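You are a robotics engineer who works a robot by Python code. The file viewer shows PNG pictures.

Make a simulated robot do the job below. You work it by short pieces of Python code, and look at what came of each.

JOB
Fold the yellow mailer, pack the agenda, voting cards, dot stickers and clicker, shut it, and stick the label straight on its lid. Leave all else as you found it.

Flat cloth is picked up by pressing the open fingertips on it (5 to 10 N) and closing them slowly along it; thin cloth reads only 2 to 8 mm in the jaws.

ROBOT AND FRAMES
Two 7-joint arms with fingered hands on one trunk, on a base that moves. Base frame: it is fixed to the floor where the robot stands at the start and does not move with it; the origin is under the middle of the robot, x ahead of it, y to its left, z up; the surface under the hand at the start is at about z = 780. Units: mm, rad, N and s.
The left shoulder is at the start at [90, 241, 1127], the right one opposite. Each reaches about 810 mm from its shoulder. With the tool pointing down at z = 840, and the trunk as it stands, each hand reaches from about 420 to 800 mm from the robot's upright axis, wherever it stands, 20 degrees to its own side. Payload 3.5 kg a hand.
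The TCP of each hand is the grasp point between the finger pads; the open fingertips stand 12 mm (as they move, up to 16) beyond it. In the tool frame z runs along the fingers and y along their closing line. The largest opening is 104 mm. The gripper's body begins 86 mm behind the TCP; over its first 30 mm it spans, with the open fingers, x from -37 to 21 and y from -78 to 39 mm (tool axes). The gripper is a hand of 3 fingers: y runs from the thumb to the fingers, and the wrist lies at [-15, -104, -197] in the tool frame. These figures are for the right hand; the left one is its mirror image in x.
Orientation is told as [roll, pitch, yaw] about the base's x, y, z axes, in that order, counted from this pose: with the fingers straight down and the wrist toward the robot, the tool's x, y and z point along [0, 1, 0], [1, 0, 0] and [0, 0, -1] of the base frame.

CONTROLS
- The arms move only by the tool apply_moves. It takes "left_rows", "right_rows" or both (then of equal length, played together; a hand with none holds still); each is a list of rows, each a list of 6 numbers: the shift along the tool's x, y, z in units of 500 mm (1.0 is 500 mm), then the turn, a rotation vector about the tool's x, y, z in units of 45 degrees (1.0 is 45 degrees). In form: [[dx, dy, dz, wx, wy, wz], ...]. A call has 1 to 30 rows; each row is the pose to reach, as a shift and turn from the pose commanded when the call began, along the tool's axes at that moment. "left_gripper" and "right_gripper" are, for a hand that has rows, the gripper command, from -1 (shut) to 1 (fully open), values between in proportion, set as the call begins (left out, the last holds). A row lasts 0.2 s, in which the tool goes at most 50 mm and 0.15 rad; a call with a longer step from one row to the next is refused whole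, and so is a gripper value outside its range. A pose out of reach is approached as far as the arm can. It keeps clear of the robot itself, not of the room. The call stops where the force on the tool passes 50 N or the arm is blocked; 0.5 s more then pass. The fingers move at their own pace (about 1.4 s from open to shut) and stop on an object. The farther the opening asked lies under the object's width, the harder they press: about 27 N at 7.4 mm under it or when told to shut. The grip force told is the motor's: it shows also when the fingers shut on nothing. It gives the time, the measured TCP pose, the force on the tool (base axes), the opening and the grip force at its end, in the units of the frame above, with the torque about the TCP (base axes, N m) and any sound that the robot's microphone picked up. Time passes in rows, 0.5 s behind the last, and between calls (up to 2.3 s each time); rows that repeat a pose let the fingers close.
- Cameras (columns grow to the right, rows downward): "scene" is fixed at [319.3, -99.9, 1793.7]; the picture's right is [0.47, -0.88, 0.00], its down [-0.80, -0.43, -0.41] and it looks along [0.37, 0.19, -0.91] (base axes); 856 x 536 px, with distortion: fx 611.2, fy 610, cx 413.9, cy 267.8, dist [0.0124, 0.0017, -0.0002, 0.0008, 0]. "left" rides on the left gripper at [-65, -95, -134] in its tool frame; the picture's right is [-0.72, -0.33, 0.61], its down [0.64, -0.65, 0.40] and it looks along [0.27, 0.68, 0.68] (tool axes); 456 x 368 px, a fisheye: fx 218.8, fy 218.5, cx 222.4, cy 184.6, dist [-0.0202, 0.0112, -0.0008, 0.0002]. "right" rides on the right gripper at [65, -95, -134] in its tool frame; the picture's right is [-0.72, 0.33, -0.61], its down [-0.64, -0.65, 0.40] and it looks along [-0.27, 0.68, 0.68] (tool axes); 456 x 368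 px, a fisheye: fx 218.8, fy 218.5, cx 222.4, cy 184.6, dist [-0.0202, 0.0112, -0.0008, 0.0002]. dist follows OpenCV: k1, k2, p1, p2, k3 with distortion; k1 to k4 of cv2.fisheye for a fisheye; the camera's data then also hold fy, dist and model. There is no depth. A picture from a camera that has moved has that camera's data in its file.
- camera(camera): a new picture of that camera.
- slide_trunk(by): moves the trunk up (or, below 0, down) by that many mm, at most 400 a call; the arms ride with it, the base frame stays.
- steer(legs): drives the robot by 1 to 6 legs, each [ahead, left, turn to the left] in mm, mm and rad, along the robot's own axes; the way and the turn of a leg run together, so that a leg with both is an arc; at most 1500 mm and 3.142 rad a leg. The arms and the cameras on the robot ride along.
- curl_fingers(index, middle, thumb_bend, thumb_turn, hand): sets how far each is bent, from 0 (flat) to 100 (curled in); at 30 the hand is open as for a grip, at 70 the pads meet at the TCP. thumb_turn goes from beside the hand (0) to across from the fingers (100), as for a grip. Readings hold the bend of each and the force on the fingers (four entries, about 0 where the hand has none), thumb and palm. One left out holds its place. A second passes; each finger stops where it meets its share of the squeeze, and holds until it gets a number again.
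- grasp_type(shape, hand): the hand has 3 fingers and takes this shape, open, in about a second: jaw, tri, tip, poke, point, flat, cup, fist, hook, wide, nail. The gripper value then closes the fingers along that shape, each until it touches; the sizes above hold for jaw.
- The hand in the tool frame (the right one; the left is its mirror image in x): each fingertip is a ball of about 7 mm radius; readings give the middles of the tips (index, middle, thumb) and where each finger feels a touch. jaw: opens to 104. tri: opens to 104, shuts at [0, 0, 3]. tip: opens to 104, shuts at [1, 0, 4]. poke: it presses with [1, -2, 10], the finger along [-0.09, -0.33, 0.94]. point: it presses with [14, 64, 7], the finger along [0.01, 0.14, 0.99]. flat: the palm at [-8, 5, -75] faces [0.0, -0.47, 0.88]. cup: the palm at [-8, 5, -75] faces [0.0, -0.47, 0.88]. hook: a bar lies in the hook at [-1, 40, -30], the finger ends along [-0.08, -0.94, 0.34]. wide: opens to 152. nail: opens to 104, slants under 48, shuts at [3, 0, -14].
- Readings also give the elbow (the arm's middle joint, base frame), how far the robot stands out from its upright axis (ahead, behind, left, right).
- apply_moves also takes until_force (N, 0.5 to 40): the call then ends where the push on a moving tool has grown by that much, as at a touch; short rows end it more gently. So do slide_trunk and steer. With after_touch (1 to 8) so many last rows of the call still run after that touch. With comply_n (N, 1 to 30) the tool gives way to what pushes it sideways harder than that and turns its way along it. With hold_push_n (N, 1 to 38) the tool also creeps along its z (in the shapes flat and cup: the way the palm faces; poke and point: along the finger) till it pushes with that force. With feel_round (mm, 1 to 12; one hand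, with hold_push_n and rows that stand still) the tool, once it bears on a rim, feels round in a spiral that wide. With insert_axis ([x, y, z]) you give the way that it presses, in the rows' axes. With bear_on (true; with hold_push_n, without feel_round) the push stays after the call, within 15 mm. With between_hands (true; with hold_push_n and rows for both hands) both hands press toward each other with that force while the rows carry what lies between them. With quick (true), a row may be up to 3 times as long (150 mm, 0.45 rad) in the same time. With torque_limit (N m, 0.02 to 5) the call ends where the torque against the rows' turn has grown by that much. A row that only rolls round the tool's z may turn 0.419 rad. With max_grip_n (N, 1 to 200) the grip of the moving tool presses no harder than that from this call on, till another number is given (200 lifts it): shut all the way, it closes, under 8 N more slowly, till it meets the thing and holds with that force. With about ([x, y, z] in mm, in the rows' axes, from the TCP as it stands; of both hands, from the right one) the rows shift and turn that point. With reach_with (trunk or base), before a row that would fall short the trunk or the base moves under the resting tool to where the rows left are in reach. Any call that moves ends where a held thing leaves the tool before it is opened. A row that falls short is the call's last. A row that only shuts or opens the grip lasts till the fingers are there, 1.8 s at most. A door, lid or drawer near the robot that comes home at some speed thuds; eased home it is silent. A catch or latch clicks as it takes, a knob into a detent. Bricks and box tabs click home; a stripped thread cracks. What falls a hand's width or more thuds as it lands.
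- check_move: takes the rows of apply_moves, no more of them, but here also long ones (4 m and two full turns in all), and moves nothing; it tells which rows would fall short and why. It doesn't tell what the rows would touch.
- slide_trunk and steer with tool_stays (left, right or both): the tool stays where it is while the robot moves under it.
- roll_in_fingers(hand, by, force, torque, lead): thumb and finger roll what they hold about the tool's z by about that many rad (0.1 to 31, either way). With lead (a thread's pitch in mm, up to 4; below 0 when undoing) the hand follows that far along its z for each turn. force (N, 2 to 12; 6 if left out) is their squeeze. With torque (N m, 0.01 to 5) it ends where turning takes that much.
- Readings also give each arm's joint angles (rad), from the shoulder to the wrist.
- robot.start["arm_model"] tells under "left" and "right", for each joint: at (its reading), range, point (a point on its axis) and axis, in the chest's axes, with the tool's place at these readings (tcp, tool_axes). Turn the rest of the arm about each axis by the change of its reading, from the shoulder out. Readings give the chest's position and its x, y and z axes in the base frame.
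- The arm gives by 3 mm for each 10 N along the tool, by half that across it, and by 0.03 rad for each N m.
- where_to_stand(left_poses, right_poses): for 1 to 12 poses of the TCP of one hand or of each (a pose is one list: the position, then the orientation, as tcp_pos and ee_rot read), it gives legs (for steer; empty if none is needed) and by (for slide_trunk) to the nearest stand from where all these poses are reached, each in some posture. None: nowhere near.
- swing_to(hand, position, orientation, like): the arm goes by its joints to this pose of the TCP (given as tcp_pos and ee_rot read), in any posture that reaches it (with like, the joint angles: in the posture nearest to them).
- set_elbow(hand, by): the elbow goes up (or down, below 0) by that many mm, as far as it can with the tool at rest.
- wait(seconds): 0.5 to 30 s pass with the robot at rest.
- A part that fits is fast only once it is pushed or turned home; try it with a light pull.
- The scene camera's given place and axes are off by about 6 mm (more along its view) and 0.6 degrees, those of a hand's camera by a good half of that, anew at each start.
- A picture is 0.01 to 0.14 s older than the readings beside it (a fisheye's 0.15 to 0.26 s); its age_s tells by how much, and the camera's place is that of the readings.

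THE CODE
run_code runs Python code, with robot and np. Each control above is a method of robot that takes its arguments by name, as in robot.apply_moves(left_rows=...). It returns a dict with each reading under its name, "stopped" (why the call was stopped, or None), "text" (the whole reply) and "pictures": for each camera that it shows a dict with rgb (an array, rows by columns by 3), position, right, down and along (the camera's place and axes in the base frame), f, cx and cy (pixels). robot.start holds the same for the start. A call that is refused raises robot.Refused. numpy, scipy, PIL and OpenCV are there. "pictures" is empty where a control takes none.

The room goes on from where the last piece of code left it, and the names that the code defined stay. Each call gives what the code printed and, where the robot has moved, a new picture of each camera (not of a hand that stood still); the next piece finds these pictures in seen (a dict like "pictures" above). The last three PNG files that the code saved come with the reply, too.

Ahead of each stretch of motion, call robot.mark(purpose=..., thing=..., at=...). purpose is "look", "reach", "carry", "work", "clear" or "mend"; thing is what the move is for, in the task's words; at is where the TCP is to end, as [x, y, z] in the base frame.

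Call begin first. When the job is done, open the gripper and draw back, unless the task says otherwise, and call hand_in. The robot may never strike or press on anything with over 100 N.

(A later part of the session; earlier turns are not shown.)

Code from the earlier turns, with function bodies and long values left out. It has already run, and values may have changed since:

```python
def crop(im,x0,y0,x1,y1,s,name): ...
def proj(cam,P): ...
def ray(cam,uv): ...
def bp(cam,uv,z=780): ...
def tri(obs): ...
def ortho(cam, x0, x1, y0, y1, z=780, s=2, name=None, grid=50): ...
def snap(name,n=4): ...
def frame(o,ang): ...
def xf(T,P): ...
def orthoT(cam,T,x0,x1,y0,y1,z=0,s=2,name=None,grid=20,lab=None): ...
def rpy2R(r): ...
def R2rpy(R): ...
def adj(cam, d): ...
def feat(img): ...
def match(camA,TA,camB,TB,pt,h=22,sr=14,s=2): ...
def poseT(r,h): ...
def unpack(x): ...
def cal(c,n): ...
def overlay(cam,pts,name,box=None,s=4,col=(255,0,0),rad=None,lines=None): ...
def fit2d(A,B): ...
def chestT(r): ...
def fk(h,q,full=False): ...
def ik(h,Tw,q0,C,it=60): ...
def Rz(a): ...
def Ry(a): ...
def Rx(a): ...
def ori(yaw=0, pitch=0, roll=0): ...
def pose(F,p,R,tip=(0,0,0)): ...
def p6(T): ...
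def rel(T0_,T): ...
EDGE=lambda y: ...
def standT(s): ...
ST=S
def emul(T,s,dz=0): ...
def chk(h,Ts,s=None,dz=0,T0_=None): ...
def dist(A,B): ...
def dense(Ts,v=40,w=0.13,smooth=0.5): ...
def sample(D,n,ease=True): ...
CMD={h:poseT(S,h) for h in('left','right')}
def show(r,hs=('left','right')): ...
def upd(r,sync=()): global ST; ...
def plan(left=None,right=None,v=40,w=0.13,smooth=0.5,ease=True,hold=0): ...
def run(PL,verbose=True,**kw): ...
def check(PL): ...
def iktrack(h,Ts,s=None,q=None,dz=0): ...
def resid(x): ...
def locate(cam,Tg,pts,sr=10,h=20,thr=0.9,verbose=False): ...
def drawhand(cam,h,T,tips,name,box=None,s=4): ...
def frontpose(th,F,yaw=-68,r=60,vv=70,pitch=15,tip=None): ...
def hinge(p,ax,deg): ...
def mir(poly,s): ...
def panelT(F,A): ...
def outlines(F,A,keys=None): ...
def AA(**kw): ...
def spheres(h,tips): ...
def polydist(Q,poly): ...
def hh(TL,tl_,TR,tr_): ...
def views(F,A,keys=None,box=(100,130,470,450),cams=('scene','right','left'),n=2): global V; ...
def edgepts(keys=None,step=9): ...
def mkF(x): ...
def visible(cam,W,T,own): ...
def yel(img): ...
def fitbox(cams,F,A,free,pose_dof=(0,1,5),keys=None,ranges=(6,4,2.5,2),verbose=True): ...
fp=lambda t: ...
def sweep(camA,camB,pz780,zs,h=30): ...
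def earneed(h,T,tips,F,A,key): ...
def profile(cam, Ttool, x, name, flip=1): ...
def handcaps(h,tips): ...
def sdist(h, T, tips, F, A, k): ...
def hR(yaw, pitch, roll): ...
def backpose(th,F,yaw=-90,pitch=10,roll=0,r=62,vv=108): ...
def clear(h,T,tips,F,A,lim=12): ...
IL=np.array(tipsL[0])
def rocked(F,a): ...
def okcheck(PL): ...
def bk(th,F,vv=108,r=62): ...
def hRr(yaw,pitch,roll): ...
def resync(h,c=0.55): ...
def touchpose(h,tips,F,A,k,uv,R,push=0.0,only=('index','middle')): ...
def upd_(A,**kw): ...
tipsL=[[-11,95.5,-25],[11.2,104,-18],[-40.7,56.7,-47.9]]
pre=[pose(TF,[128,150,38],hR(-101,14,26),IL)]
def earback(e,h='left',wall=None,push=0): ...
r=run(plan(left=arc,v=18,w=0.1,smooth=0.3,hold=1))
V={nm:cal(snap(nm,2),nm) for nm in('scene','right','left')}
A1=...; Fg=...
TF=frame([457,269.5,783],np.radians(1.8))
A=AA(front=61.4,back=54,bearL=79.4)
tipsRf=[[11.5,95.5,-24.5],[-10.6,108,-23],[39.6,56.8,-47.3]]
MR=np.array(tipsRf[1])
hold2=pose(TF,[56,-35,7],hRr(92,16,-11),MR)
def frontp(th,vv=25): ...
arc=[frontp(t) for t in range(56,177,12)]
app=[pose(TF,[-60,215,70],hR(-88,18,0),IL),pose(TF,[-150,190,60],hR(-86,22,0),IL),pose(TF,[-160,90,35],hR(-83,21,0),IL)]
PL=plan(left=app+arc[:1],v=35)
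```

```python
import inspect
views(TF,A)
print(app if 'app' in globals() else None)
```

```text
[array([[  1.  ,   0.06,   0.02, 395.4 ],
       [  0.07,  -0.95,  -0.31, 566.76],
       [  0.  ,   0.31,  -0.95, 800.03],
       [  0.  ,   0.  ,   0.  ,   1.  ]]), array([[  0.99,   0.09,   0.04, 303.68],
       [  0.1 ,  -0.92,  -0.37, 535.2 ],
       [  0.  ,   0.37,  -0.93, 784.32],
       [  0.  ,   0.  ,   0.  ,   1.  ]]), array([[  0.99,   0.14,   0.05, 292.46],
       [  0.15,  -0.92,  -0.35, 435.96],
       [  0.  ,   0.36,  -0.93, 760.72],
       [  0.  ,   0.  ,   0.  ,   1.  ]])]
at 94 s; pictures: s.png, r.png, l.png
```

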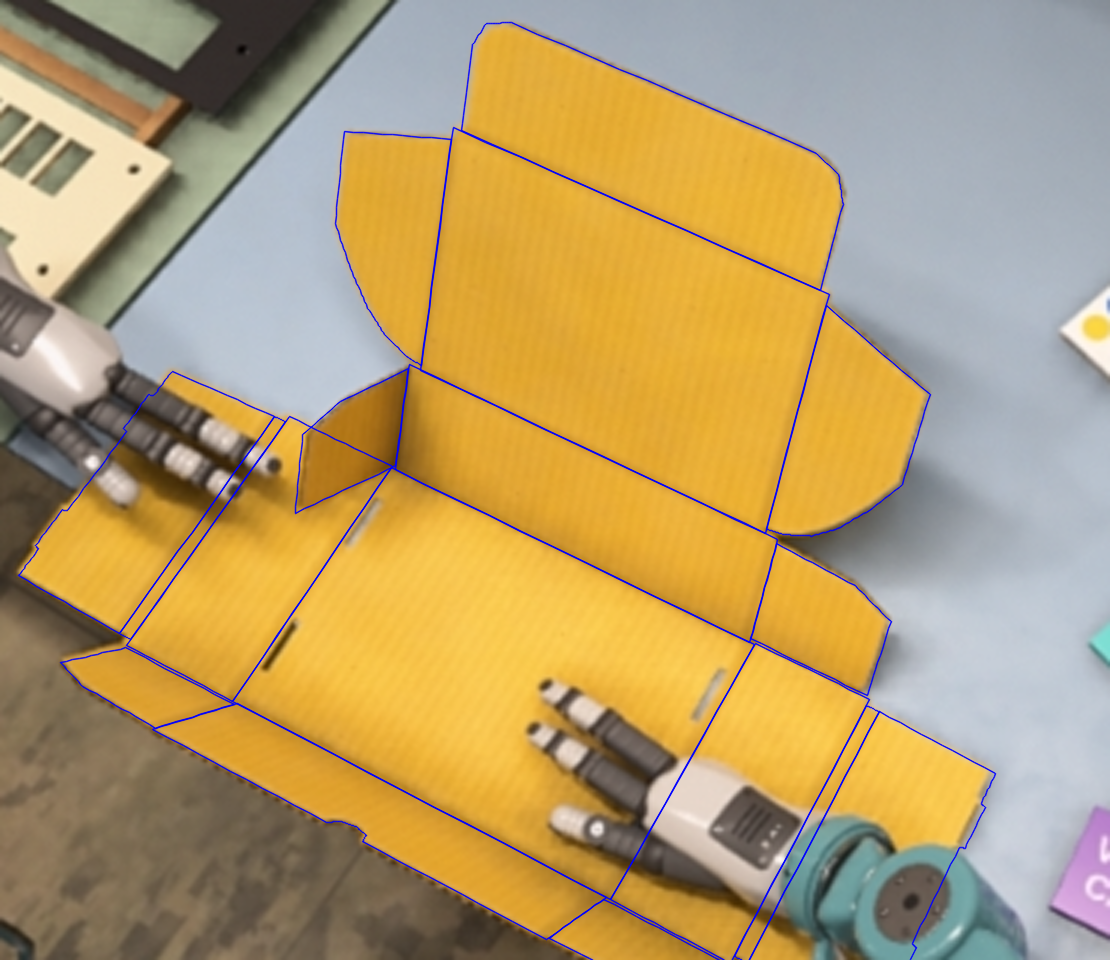

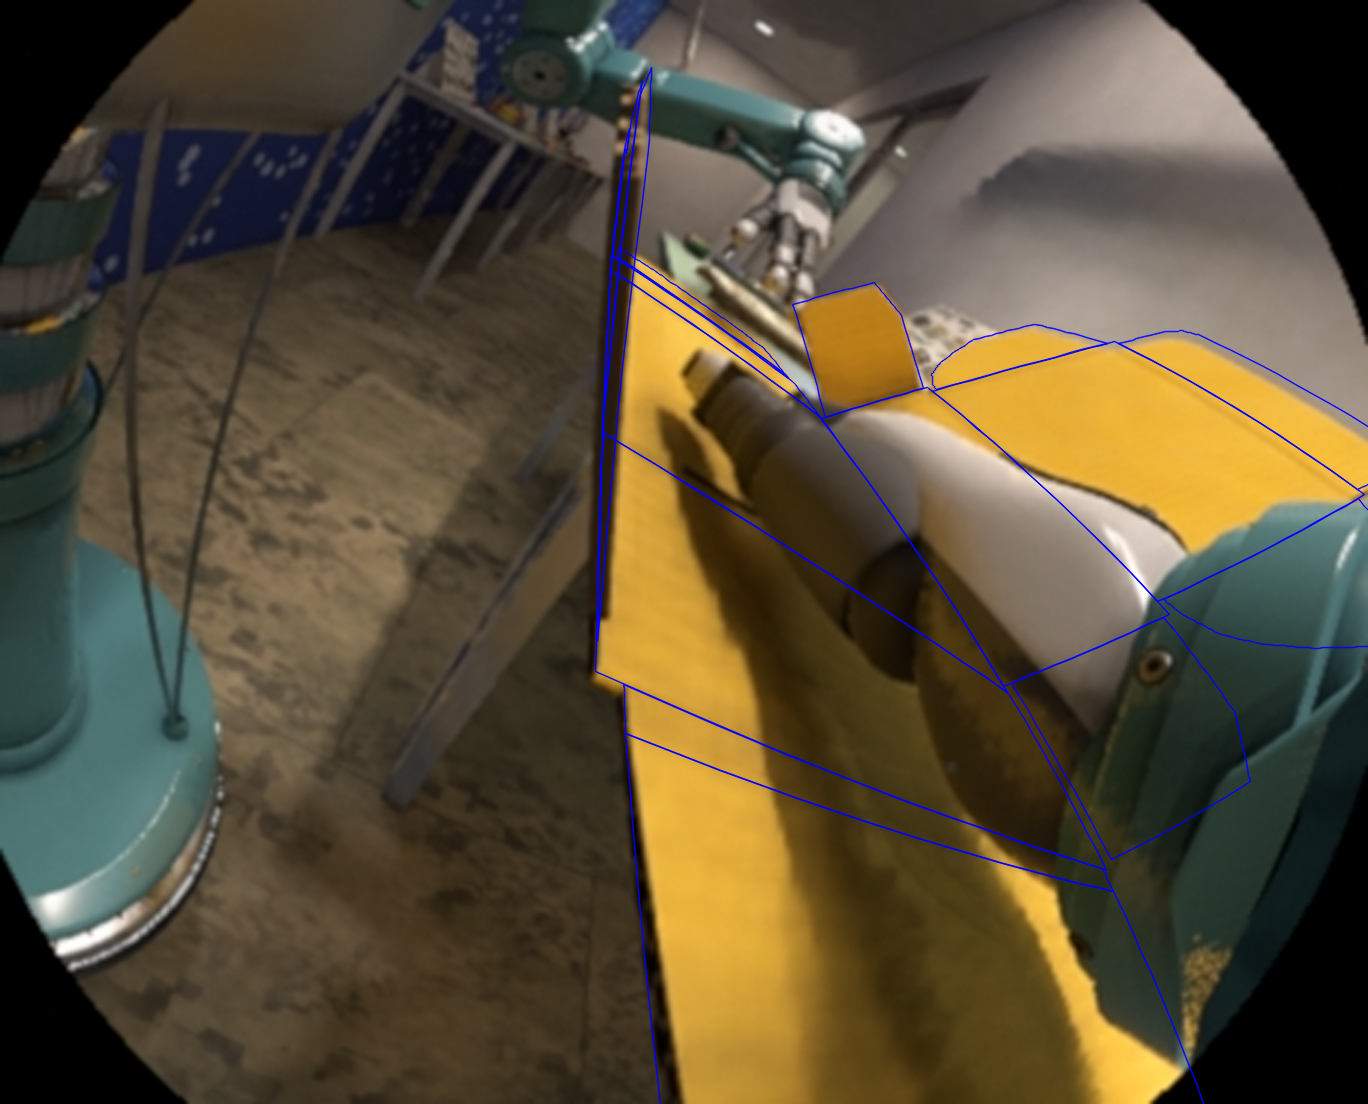

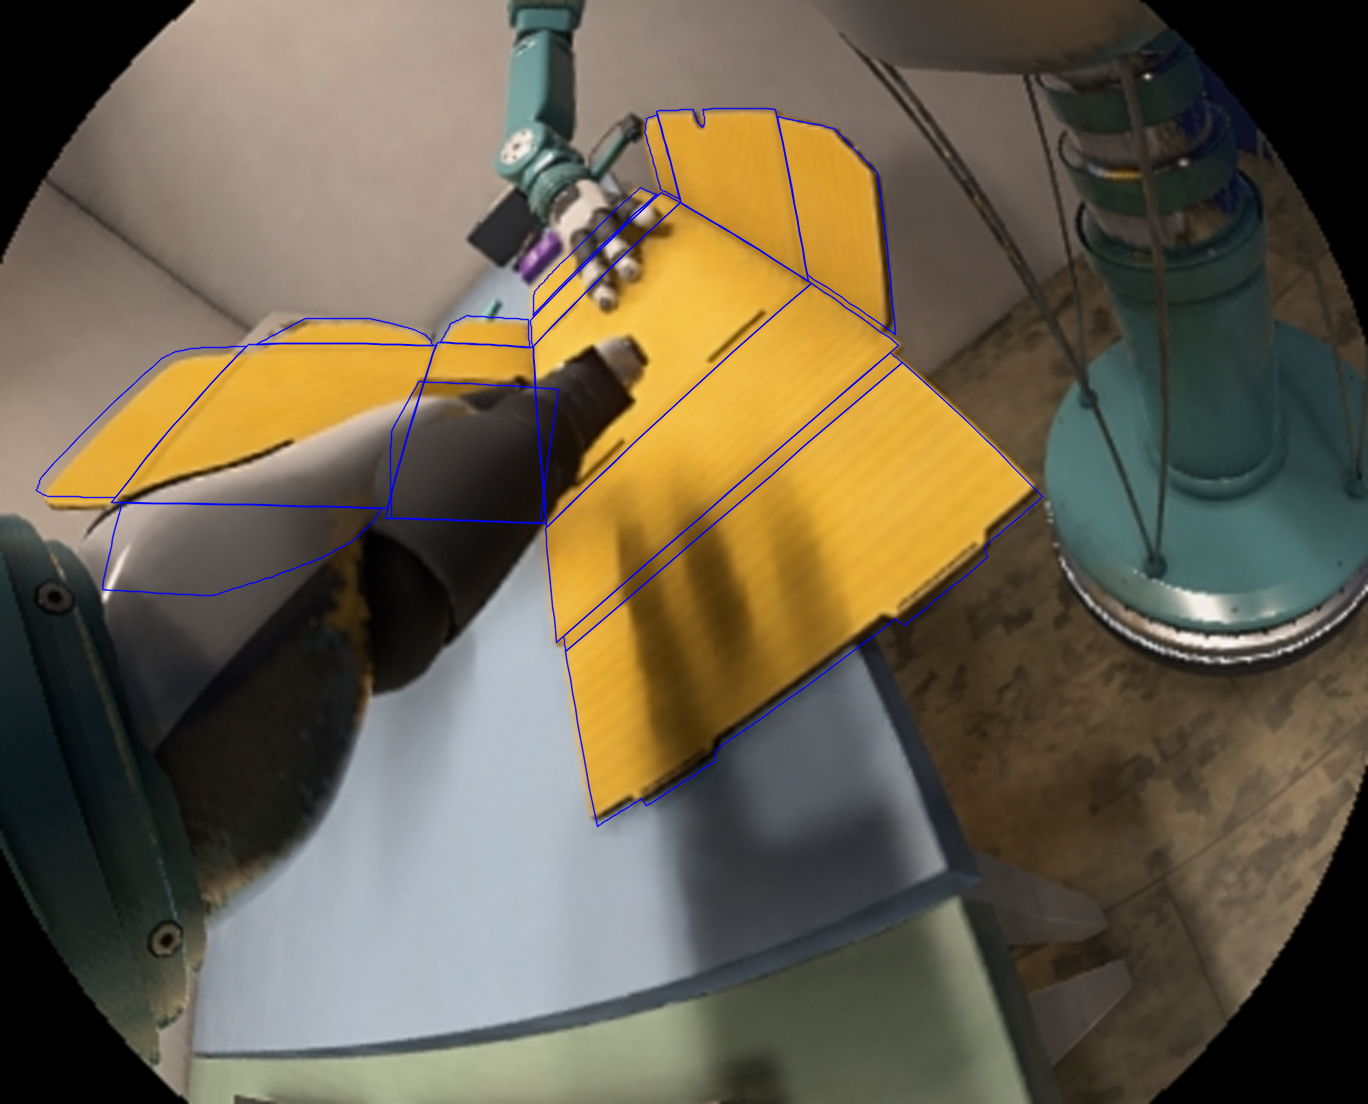

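```python
def pclear(h,Ts,tips,F,A,lim=10,skip=()):
    D=dense(list(Ts),15,0.06,0.01) if len(Ts)>1 else None
    S=sample(D,max(int(D[2]),2),False) if D else Ts
    best={}
    for i,T in enumerate(S):
        for s in clear(h,T,tips,F,A,lim):
            k,d=s.rsplit(' ',1);d=float(d)
            if any(k.startswith(x) for x in skip): continue
            if k not in best or d<best[k][0]: best[k]=(d,round((i+1)/len(S),2))
    return best
def bx(h,T,tips,F=None):
    F=TF if F is None else F
    return xf(np.linalg.inv(F)@T,np.array(tips,float)).round(0).tolist()
arc=[frontp(t) for t in range(56,177,12)]
print(bx('left',arc[0],tipsL),bx('left',arc[-1],tipsL))
pre=frontp(40);print(bx('left',pre,tipsL))
app=[pose(TF,[-45,165,85],hR(-86,14,0),IL),pose(TF,[-120,115,92],hR(-84,18,0),IL),pose(TF,[-158,65,62],hR(-82,20,0),IL),frontp(48)]
PL=plan(left=app)
print(pclear('left',[CMD['left']]+PL['left'],tipsL,TF,A,15))
okcheck(PL)
hold2=pose(TF,[56,-35,7],hRr(92,16,-11),MR)
print(bx('right',poseT(ST,'right'),tipsRf),bx('right',hold2,tipsRf))
print(clear('right',hold2,tipsRf,TF,upd_(A,front=176),15))
for t in (128,152,176): print(t,hh(frontp(t),tipsL,hold2,tipsRf),clear('left',frontp(t),tipsL,TF,upd_(A,front=t),10))
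```

```text
[[-148.0, 29.0, 17.0], [-124.0, 21.0, 14.0], [-183.0, 68.0, 26.0]] [[-41.0, 27.0, 20.0], [-17.0, 23.0, 15.0], [-80.0, 60.0, 38.0]]
[[-154.0, 29.0, -4.0], [-131.0, 21.0, -8.0], [-190.0, 68.0, 4.0]]
{'front-index': (14.0, 0.58), 'front-middle': (-3.0, 0.68), 'front-middle1': (11.0, 0.84), 'front-palm': (12.0, 0.95), 'fearL-palm': (12.0, 0.89)}
left 9 every row is in reach
[[-22.0, -46.0, 6.0], [2.0, -38.0, 6.0], [-56.0, -85.0, 16.0]] [[33.0, -46.0, 9.0], [56.0, -35.0, 7.0], [6.0, -88.0, 25.0]]
['base-middle -0', 'front-thumb 13', 'table-middle 2']
128 ('middle', 'index', 104) ['front-middle 1']
152 ('middle', 'index', 85) ['front-middle 1']
176 ('middle', 'index', 72) ['base-middle 7', 'front-middle 1', 'table-middle 10']
at 94 s; pictures: scene
```

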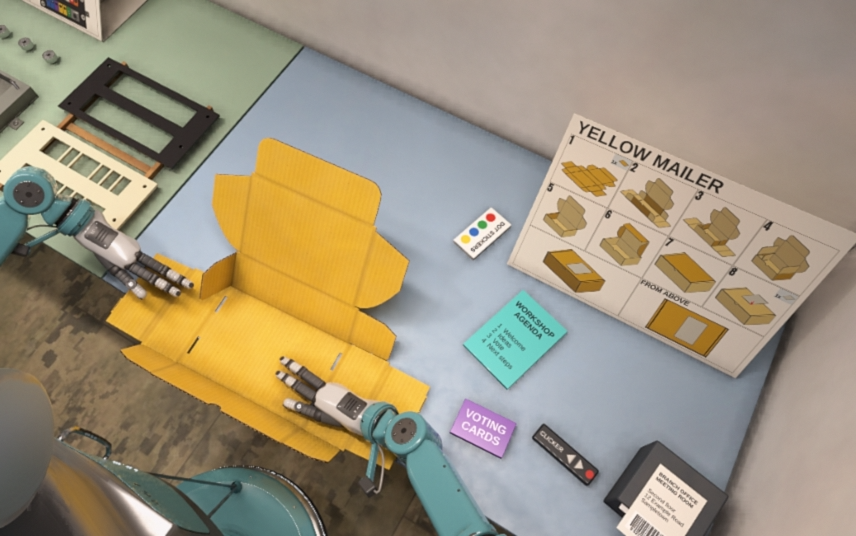

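```python
app=[pose(TF,[-45,168,88],hR(-86,14,0),IL),pose(TF,[-125,120,98],hR(-84,18,0),IL),pose(TF,[-172,70,70],hR(-82,20,0),IL),frontp(47)]
PLl=plan(left=app)
print(pclear('left',[CMD['left']]+PLl['left'],tipsL,TF,A,15))
resync('right')
up=poseT(ST,'right').copy();up[2,3]+=9;up[:3,3]+=TF[:3,0]*8
mid=pose(TF,[48,-35,18],hRr(92,16,-11),MR)
PL=plan(left=app,right=[up,mid,pose(TF,[56,-35,9],hRr(92,16,-11),MR)])
print(pclear('right',PL['right'],tipsRf,TF,A,12))
good=okcheck(PL)
pc=pclear('left',[CMD['left']]+PL['left'],tipsL,TF,A,15);print(pc)
if good and min(v[0] for v in pc.values())>2:
    robot.mark(purpose='reach',thing='front wall of the yellow mailer',at=[float(x) for x in app[-1][:3,3]])
    r=run(PL)
    r=run({'right':[CMD['right']]*5},hold_push_n=20,bear_on=True)
    print(bx('right',poseT(ST,'right'),tipsRf))
```

```text
{'front-middle': (8.0, 0.67)}
{'base-middle': (2.0, 0.25), 'outR-thumb1': (11.0, 0.25), 'table-middle': (4.0, 0.25)}
left 10 left hand would fall short: row 7 (row 7: joint 4 at its end (1 is at the shoulder); short by 13.0 mm and 0.0 rad; another posture of the arm reaches the last pose; with reach_with the robot looks for a place from which the rows are in reach)
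right 10 every row is in reach
{'front-middle': (8.0, 0.67)}
at 94 s; pictures: scene
```

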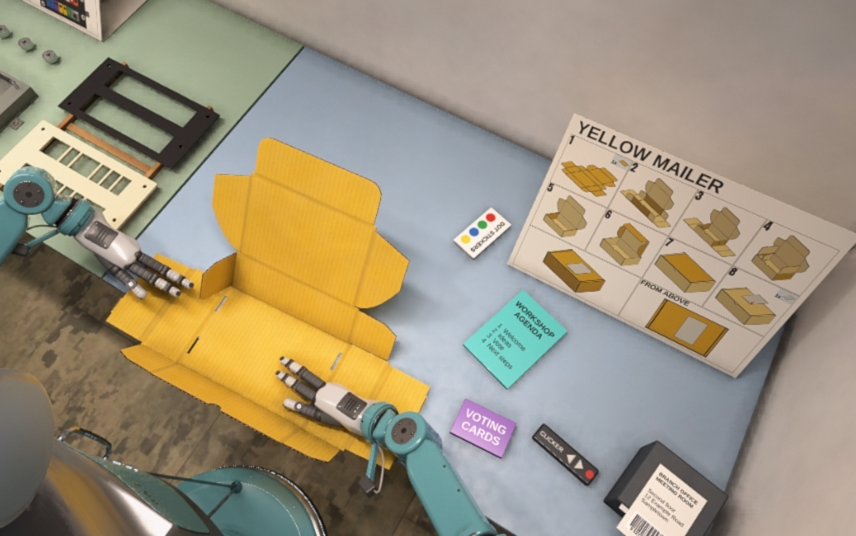

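```python
app=[pose(TF,[-50,180,88],hR(-87,18,0),IL),pose(TF,[-125,160,95],hR(-87,24,0),IL),pose(TF,[-170,120,62],hR(-86,24,0),IL),frontp(47)]
PL=plan(left=app,right=[up,mid,pose(TF,[56,-35,9],hRr(92,16,-11),MR)])
good=okcheck(PL)
pc=pclear('left',[CMD['left']]+PL['left'],tipsL,TF,A,15);print(pc)
if good and min(v[0] for v in pc.values())>2:
    robot.mark(purpose='reach',thing='front wall of the yellow mailer',at=[float(x) for x in app[-1][:3,3]])
    r=run(PL)
    r=run({'right':[CMD['right']]*5},hold_push_n=20,bear_on=True)
    print(bx('right',poseT(ST,'right'),tipsRf))
```

```text
left 10 every row is in reach
right 10 every row is in reach
{'front-middle': (7.0, 0.6), 'fearL-middle': (8.0, 0.6), 'fearL-palm': (15.0, 0.9)}
t 96.7 stopped: None sound: []
  left [300.6 375.9 732.3] [  0.86 -18.79 -80.67] F [-0.5, 0.7, 0.1] open 0.2 g 0.1 ff [0.0, 0.0, 0.1, 0.1, 0.0, 0.0] q [-0.43  0.24  0.04  2.34  1.14 -1.36 -1.27]
  right [492.1 138.7 745.2] [ 11.29 -13.64  86.29] F [-2.7, -1.7, 11.9] open 0.0 g 0.0 ff [0.0, 12.3, 0.1, 0.0, 0.0, 0.0] q [ 1.36  0.76 -1.73  1.54  2.32 -0.78 -1.29]
t 98.2 stopped: None sound: []
  right [491.6 136.9 740.1] [ 11.12 -14.55  86.  ] F [-2.0, -1.5, 16.5] open 0.0 g 0.0 ff [0.4, 16.7, 0.0, 0.0, 0.0, 0.0] q [ 1.33  0.77 -1.71  1.52  2.33 -0.78 -1.33]
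[[33.0, -48.0, 7.0], [55.0, -36.0, 4.0], [5.0, -89.0, 24.0]]
at 98 s; pictures: scene, right, left
```

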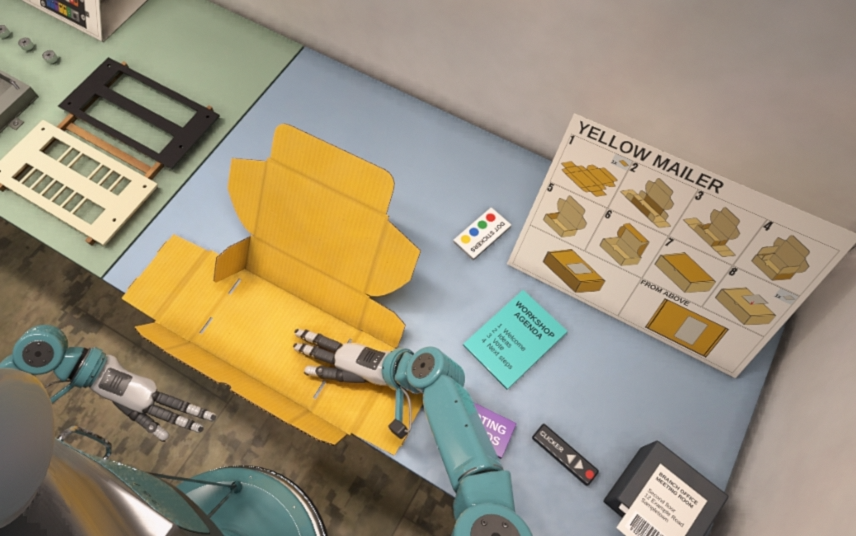

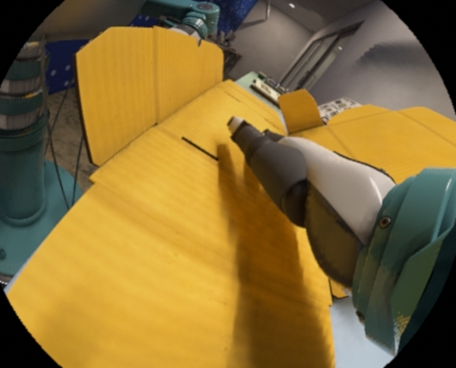

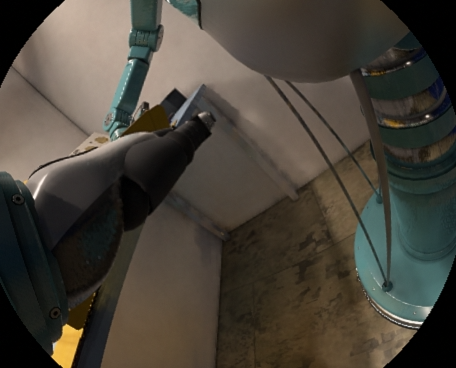

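```python
views(TF,A)
F0=frame([457+35,269.5-5,783],1.8)
best=None
F1,A1=fitbox([V['scene'],V['right']],F0,A,['front','back','bearL'],ranges=(10,8,6,4,2.5,2))
views(F1,A1)
print(ST['text'][:1500])
```

```text
fit [499.7 276.8 783.    0.    0.   92.8] {'front': (np.float64(48.8), 0.4), 'back': (np.float64(40.6), 1.4), 'bearL': (np.float64(89.0), 0.4)} n [76, 35] med 1.03
t: 98.2
left_tcp_pos: [300.2, 376.3, 732.4]
left_ee_rot: [0.015, -0.328, -1.41]
left_contact_force: [-0.1, -0.3, -0.1]
left_mean force: [0.11, 0.01, -0.16]
left_ft_torque: [0.0, 0.0, -0.03]
left_opening: 0.2
left_grasp_force: 0.0
left_shape: flat
left_bend: [0.0, 1.0, 70.0, 0.0]
left_finger forces: [0.1, 0.1, 0.0, 0.0, 0.1, 0.0]
left_fingertips: [[-11.2, 95.6, -25.8], [11.5, 102.7, -16.6], [-40.1, 57.6, -47.6]]
left_joint angles: [-0.436, 0.239, 0.045, 2.344, 1.138, -1.361, -1.276]
left_elbow: [8.3, 577.5, 875.0]
right_tcp_pos: [491.6, 136.9, 740.1]
right_ee_rot: [0.194, -0.254, 1.501]
right_contact_force: [-2.0, -1.5, 16.5]
right_mean force: [-1.84, -2.55, 15.42]
right_still pressing with: 20
right_ft_torque: [1.75, -0.44, 0.15]
right_opening: 0.0
right_grasp_force: 0.0
right_shape: flat
right_bend: [0.0, 0.0, 70.0, 0.0]
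right_finger forces: [0.4, 16.7, 0.0, 0.0, 0.0, 0.0]
right_fingertips: [[11.9, 96.4, -24.7], [-11.2, 109.6, -24.6], [39.6, 56.8, -47.3]]
right_touch: [[10.7, 95.1, -19.7], [-10.8, 108.1, -19.8], -]
right_joint angles: [1.33, 0.766, -1.71, 1.52, 2.327, -0.775, -1.326]
right_elbow: [344.5, -177.5, 1023.8]
right joints allow a turn about the tool's z of: [0.524, -2.269]
trunk travel left (down, up): [-226.0, 528.0]
robot x, y, heading: [53.7, 265.1, -0.036]
stands out: [531.0, 240.0, 370.0, 498.0]
chest position: [127.4, 263.6, 1133.2]
chest axes: [[0.9805, -0.0394, -0.1926], [0.0401, 0.9992, 0.0001], [0.1924, -0.0078, 0.9813]]
at 98 s; pictures: s.png, r.png, l.png
```

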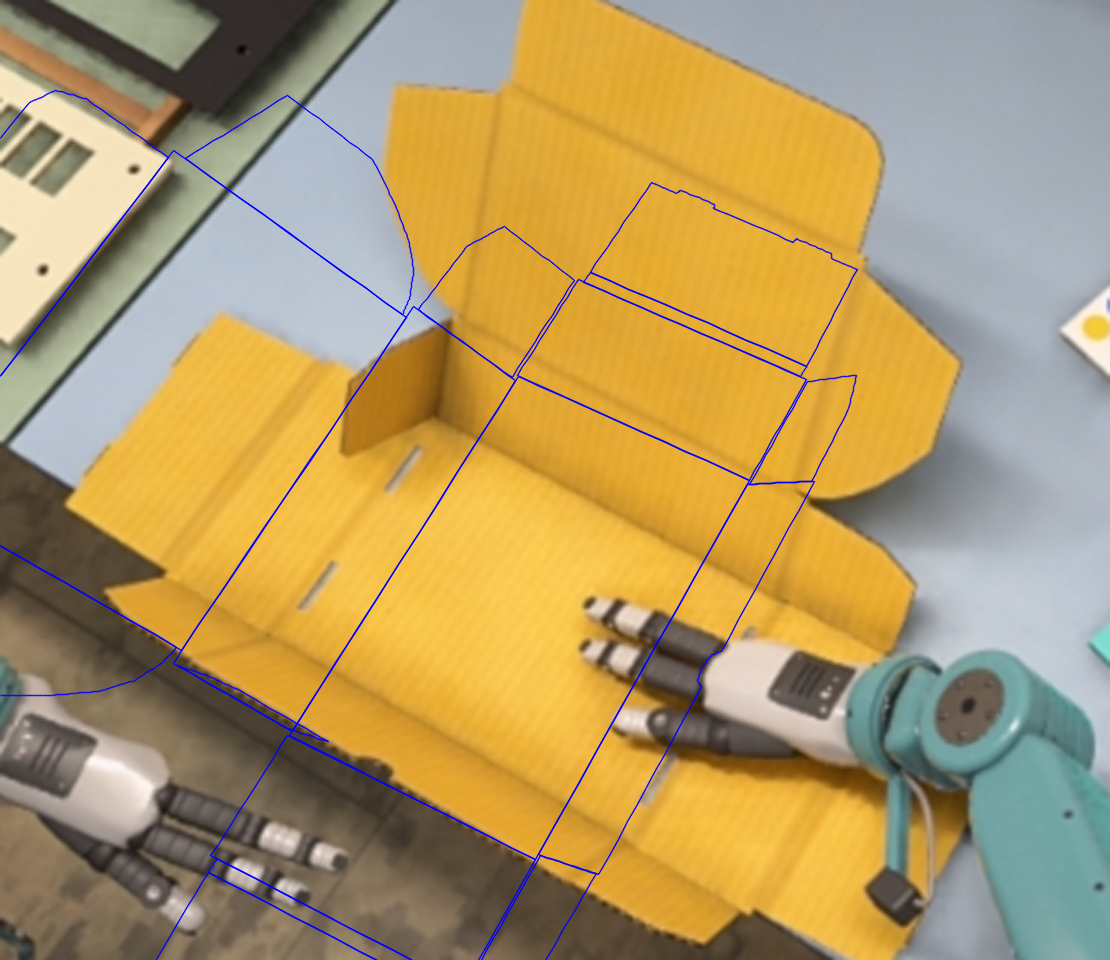

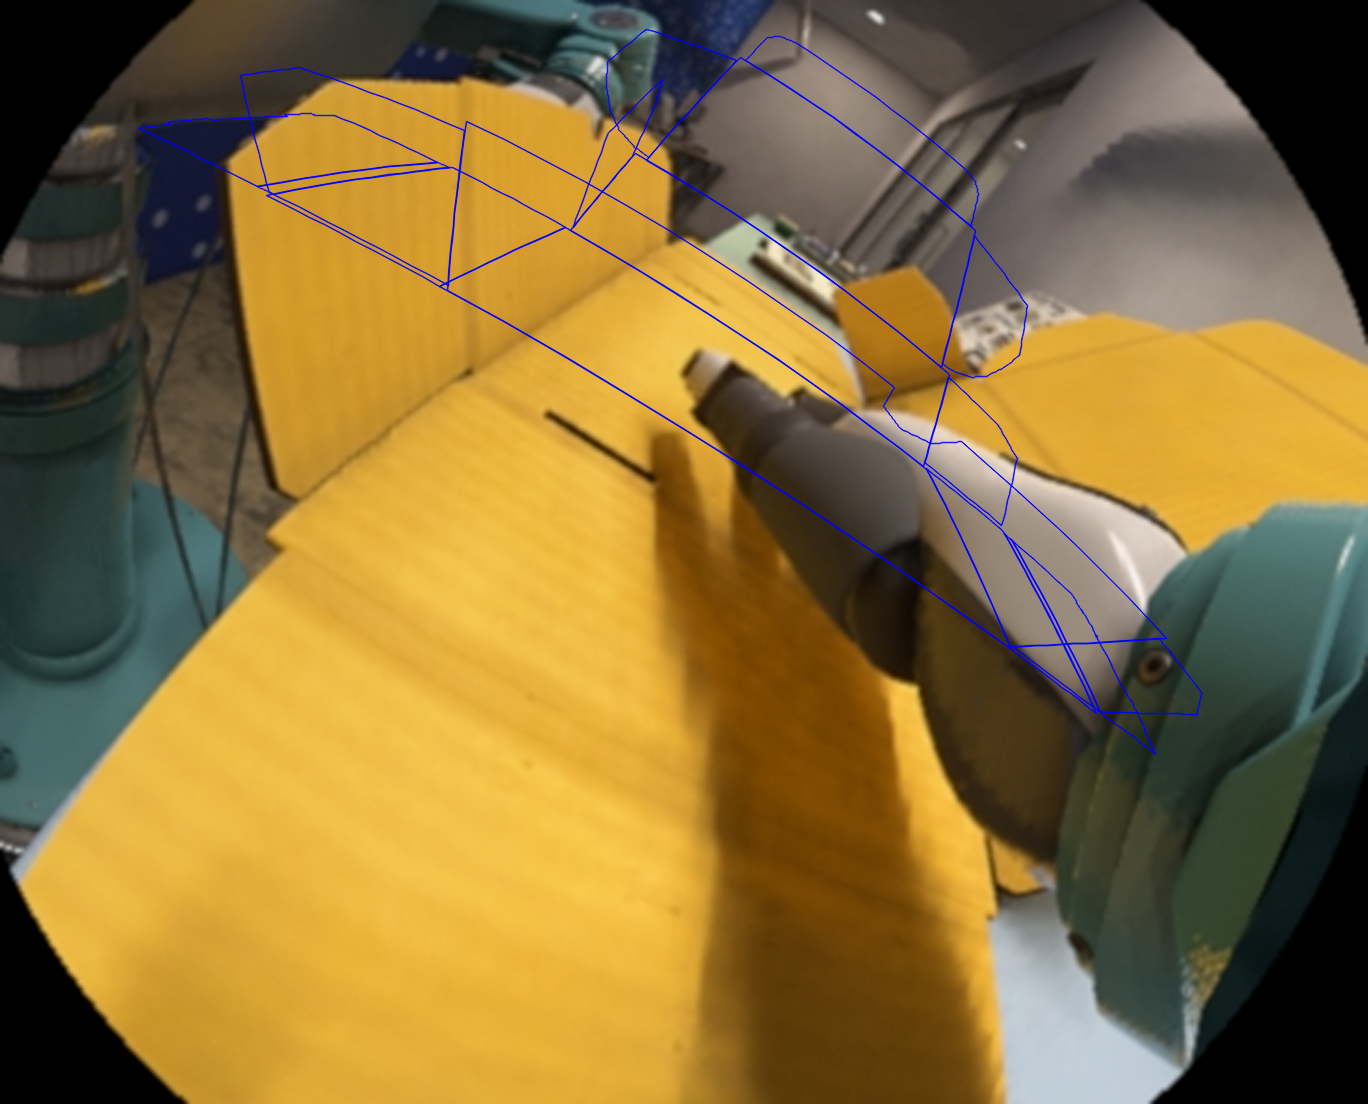

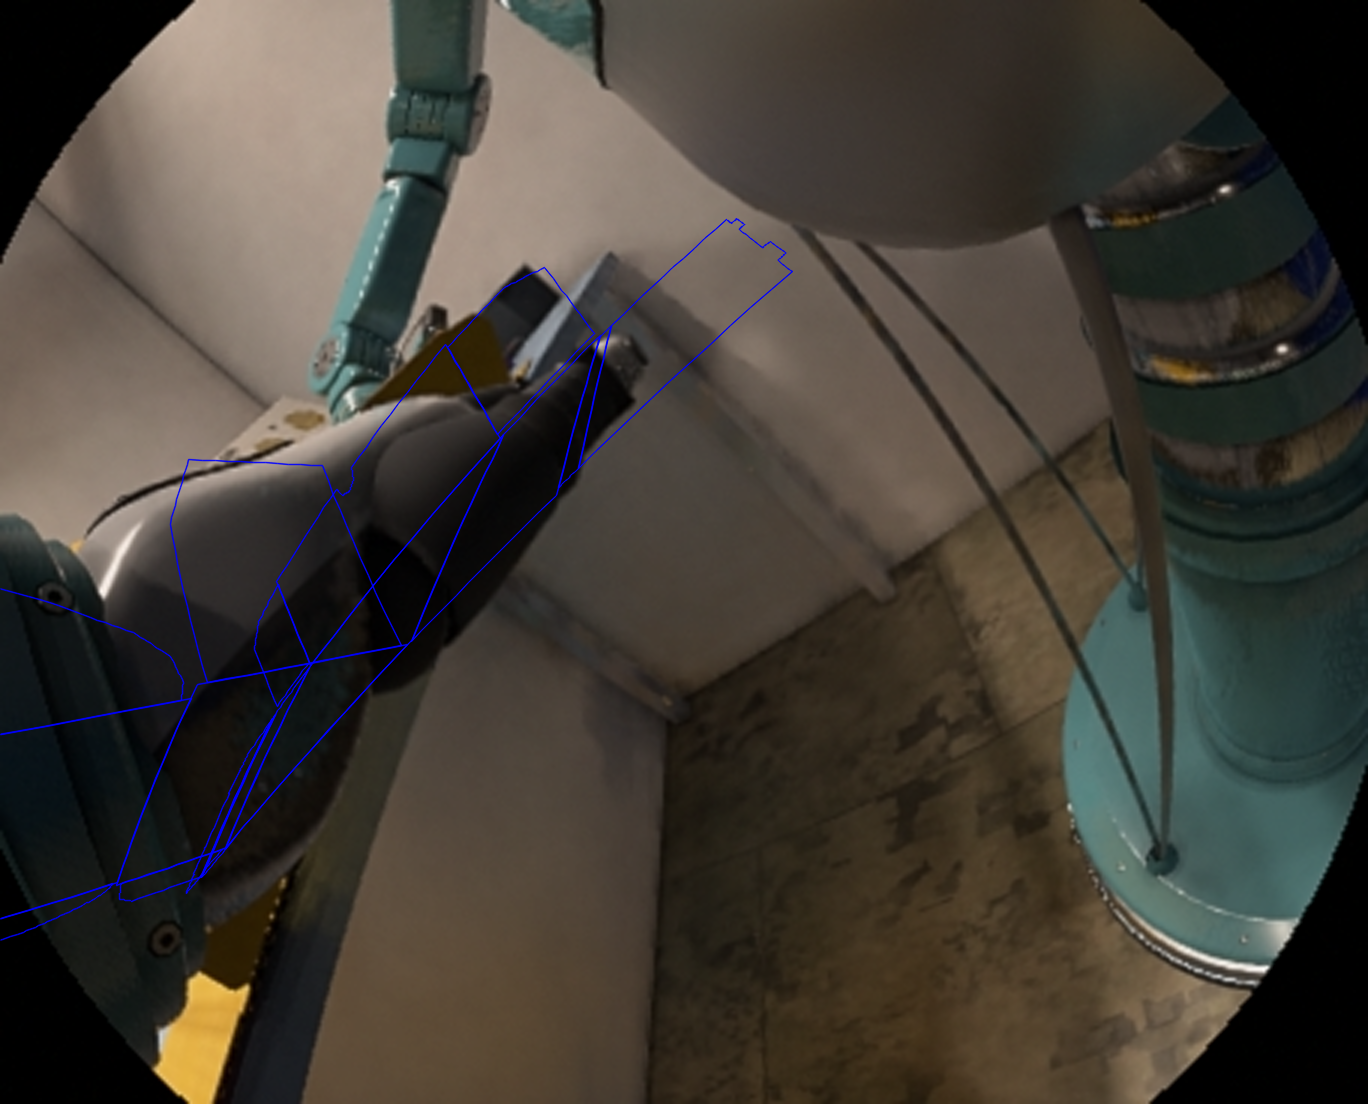

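```python
def FR(x,y,deg,z=783): return frame([x,y,z],np.radians(deg))
F1,A1=fitbox([V['scene'],V['right']],FR(495,268,1.8),A,['front','back','bearL'],ranges=(10,8,6,4,2.5,2))
views(F1,A1,cams=('scene','right'))
print(bx('right',poseT(ST,'right'),ST['right_fingertips'],F1))
```

```text
fit [492.  270.  783.    0.    0.   -0.6] {'front': (np.float64(60.3), 0.2), 'back': (np.float64(56.0), 0.1), 'bearL': (np.float64(80.5), 0.6)} n [380, 288] med 0.92
[[-1.0, -46.0, 7.0], [23.0, -34.0, 6.0], [-26.0, -90.0, 24.0]]
at 98 s; pictures: s.png, r.png
```

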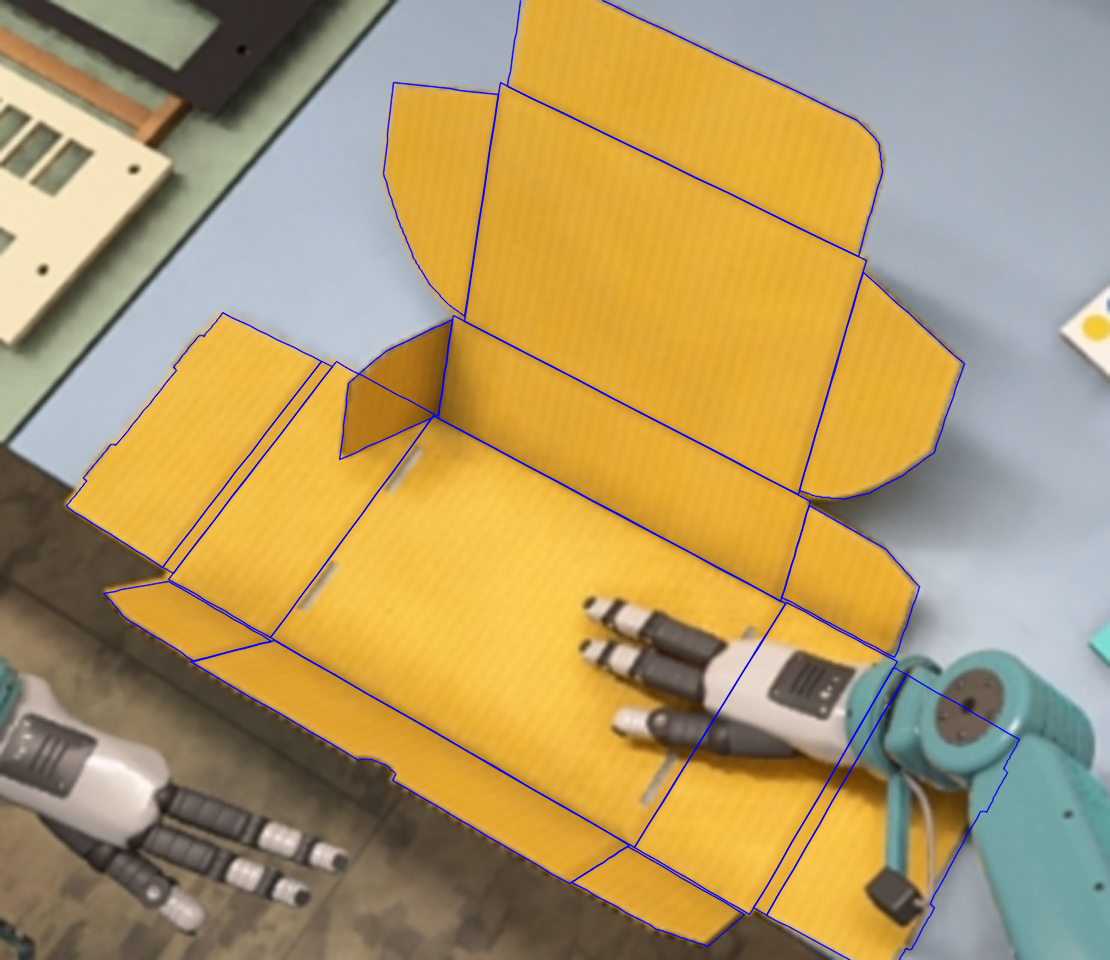

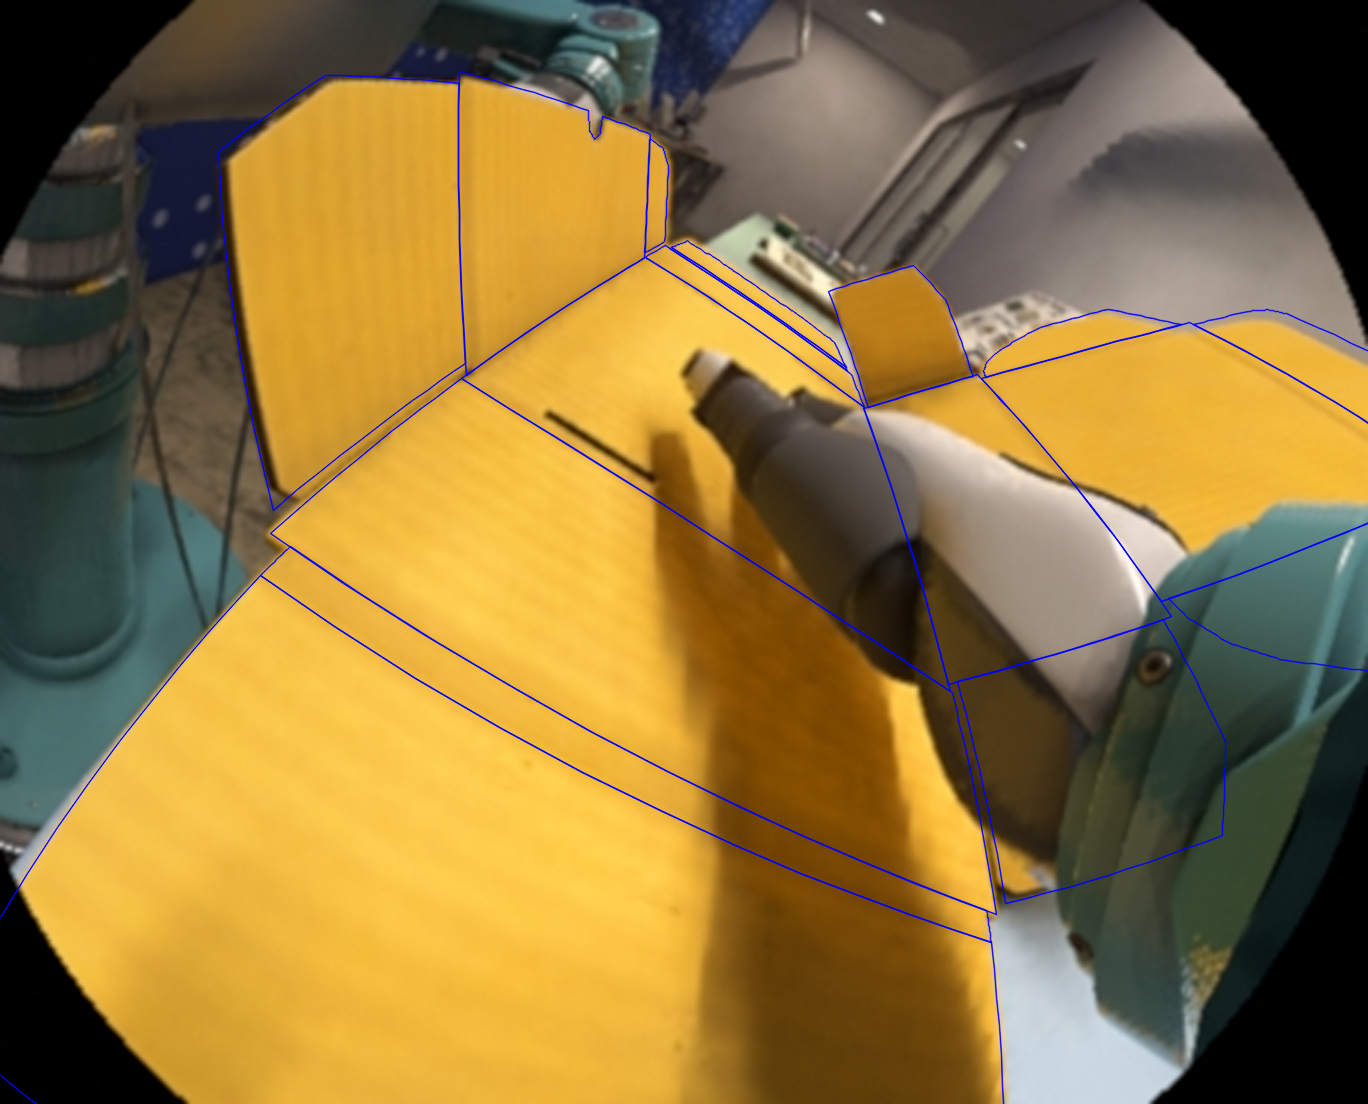

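```python
TFold=TF.copy();TF=F1;A=A1
print(pose(TFold,[56,-35,9],hRr(92,16,-11),MR)[:3,3], p6(pose(TFold,[56,-35,9],hRr(92,16,-11),MR)))
print(CMD['right'][:3,3])
tipsRu=[[11.2,95.6,-25.8],[-11.5,102.7,-16.6],[40.1,57.6,-47.6]];MRu=np.array(tipsRu[1])
tipsL=[[-11.2,95.6,-25.8],[11.5,102.7,-16.6],[-40.1,57.6,-47.6]];IL=np.array(tipsL[0]);ML=np.array(tipsL[1])
print(bx('right',poseT(ST,'right'),tipsRu))
print(robot.check_move(right_rows=[[0,0,0,0,0,0]])['text'])
arc=[frontp(t) for t in range(56,177,12)]
print(okcheck(plan(left=arc)))
hold2=pose(TF,[58,-35,7],hRr(92,16,-11),MRu)
print(clear('right',hold2,tipsRu,TF,upd_(A,front=176),15),clear('right',hold2,tipsRu,TF,upd_(A,front=150),15))
```

```text
[493.19 138.76 743.42] [493.19034178224587, 138.76214936865156, 743.4168469903502, 0.1796130603624314, -0.2678814826901268, 1.506151586874429]
[491.6 136.9 740.1]
[[0.0, -47.0, 8.0], [21.0, -38.0, -3.0], [-27.0, -89.0, 24.0]]
every row is in reach
right fingertips at the last pose, as now bent (base frame): [[490.0, 224.0, 774.0], [513.0, 236.0, 770.0], [464.0, 182.0, 793.0]]
left 6 every row is in reach
True
['base-middle -0', 'table-middle 2'] ['base-middle -0', 'front-thumb 15', 'table-middle 2']
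at 98 s; pictures: scene
```

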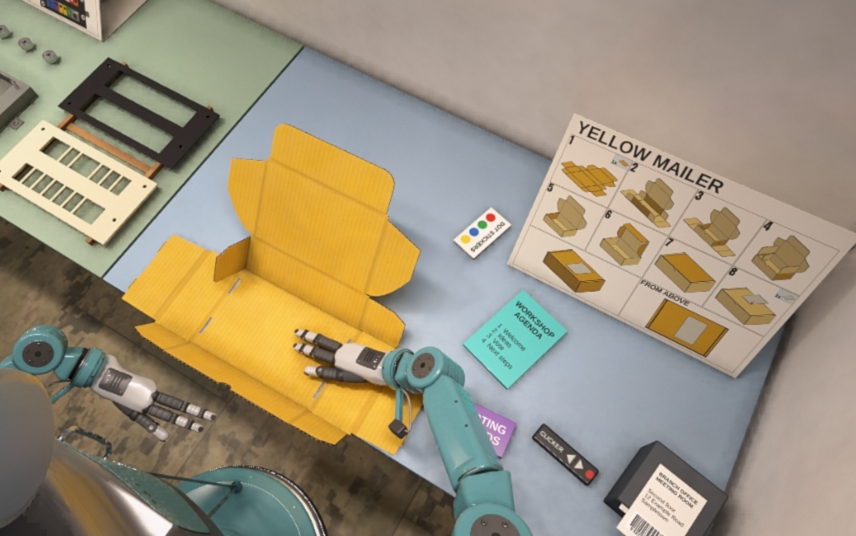

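```python
import re,json
def cmdtips(h,row):
    t=robot.check_move(**{h+'_rows':[row]})['text']
    m=re.search(h+r' fingertips at the last pose.*?: (\[\[.*?\]\])',t)
    return np.array(json.loads(m.group(1))) if m else None
def getcmd(h,s=1.5):
    t0=cmdtips(h,[0]*6);loc=np.array(ST[h+'_fingertips'],float)
    cols=[]
    for i in range(3):
        a=[0]*6;a[i]=s;b=[0]*6;b[i]=-s
        ta,tb=cmdtips(h,a),cmdtips(h,b);cols.append(((ta-tb)/(1000*s)).mean(0));t0=t0+(ta+tb)/2
    t0=t0/4;M=np.array(cols).T;U,S_,Vt=np.linalg.svd(M);R=U@Vt
    T=np.eye(4);T[:3,:3]=R;T[:3,3]=(t0-loc@R.T).mean(0);return T,S_
for h in ('left','right'):
    T,S_=getcmd(h);print(h,np.round(p6(T),3),S_,np.round(p6(CMD[h]),3),np.round(p6(poseT(ST,h)),3))
```

```text
left [302.72 375.41 729.42   0.01  -0.33  -1.41] [1. 1. 1.] [300.83 375.17 732.28   0.    -0.35  -1.4 ] [300.2  376.3  732.4    0.01  -0.33  -1.41]
right [489.8  134.19 728.79   0.21  -0.19   1.5 ] [1. 1. 1.] [491.6  136.9  740.1    0.19  -0.25   1.5 ] [491.6  136.9  740.1    0.19  -0.25   1.5 ]
at 98 s; pictures: scene
```

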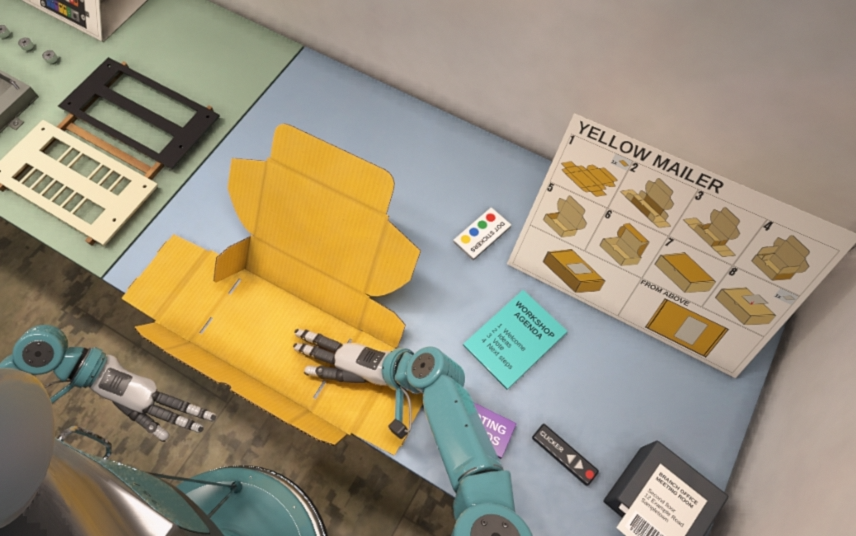

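```python
def sync(h): CMD[h]=getcmd(h)[0]
sync('right')
way=[pose(TF,[22,-37,16],hRr(92,15,-11),MRu),pose(TF,[30,-37,27],hRr(92,16,-11),MRu),pose(TF,[52,-36,26],hRr(92,16,-11),MRu),pose(TF,[58,-35,11],hRr(92,16,-11),MRu)]
PL=plan(left=[frontp(50)],right=way,v=22,smooth=0.3)
for T in PL['right']: print(bx('right',T,tipsRu))
if okcheck(PL):
    robot.mark(purpose='reach',thing='base of the yellow mailer, to hold it down',at=[float(x) for x in way[-1][:3,3]])
    r=run(PL)
    print('cmd',np.round(p6(CMD['right']),3),'get',np.round(p6(getcmd('right')[0]),3),'meas',np.round(p6(poseT(ST,'right')),3))
    print('cmd',np.round(p6(CMD['left']),3),'get',np.round(p6(getcmd('left')[0]),3),'meas',np.round(p6(poseT(ST,'left')),3))
    r=run({'right':[CMD['right']]*8},hold_push_n=20,bear_on=True)
    print(bx('right',poseT(ST,'right'),ST['right_fingertips']))
```

```text
[[-0.0, -46.0, 3.0], [21.0, -38.0, -9.0], [-27.0, -87.0, 21.0]]
[[2.0, -45.0, 26.0], [23.0, -37.0, 15.0], [-27.0, -86.0, 42.0]]
[[16.0, -45.0, 37.0], [38.0, -37.0, 26.0], [-13.0, -86.0, 53.0]]
[[32.0, -44.0, 31.0], [54.0, -36.0, 20.0], [4.0, -85.0, 46.0]]
[[36.0, -43.0, 22.0], [58.0, -35.0, 11.0], [8.0, -84.0, 37.0]]
left 5 every row is in reach
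right 5 every row is in reach
t 99.7 stopped: None sound: []
  left [343.9 381.7 735.7] [  0.74 -18.51 -82.85] F [0.5, 0.3, -0.2] open 0.2 g 0.1 ff [0.1, 0.0, 0.1, 0.0, 0.0, 0.0] q [-0.25  0.27  0.04  2.25  1.18 -1.44 -1.22]
  right [525.7 140.6 754.4] [ 10.14 -15.76  83.88] F [0.2, -2.4, 1.6] open 0.0 g 0.0 ff [0.0, 1.7, 0.0, 0.0, 0.1, 0.0] q [ 1.33  0.73 -1.64  1.44  2.34 -0.81 -1.31]
cmd [525.23 141.16 753.05   0.18  -0.27   1.46] get [525.28 141.14 752.73   0.18  -0.27   1.46] meas [525.7  140.6  754.4    0.18  -0.28   1.46]
cmd [341.59 381.76 736.6    0.    -0.35  -1.44] get [343.36 381.79 734.18   0.01  -0.33  -1.45] meas [343.9  381.7  735.7    0.01  -0.32  -1.45]
t 101.8 stopped: None sound: []
  right [521.7 136.1 729.6] [  9.68 -17.82  83.77] F [1.1, 2.2, 14.5] open 0.0 g 0.0 ff [5.7, 9.2, 0.1, 0.0, 0.0, 0.0] q [ 1.24  0.72 -1.59  1.37  2.37 -0.82 -1.42]
[[33.0, -48.0, 5.0], [55.0, -37.0, 4.0], [4.0, -93.0, 15.0]]
at 102 s; pictures: scene, right, left
```

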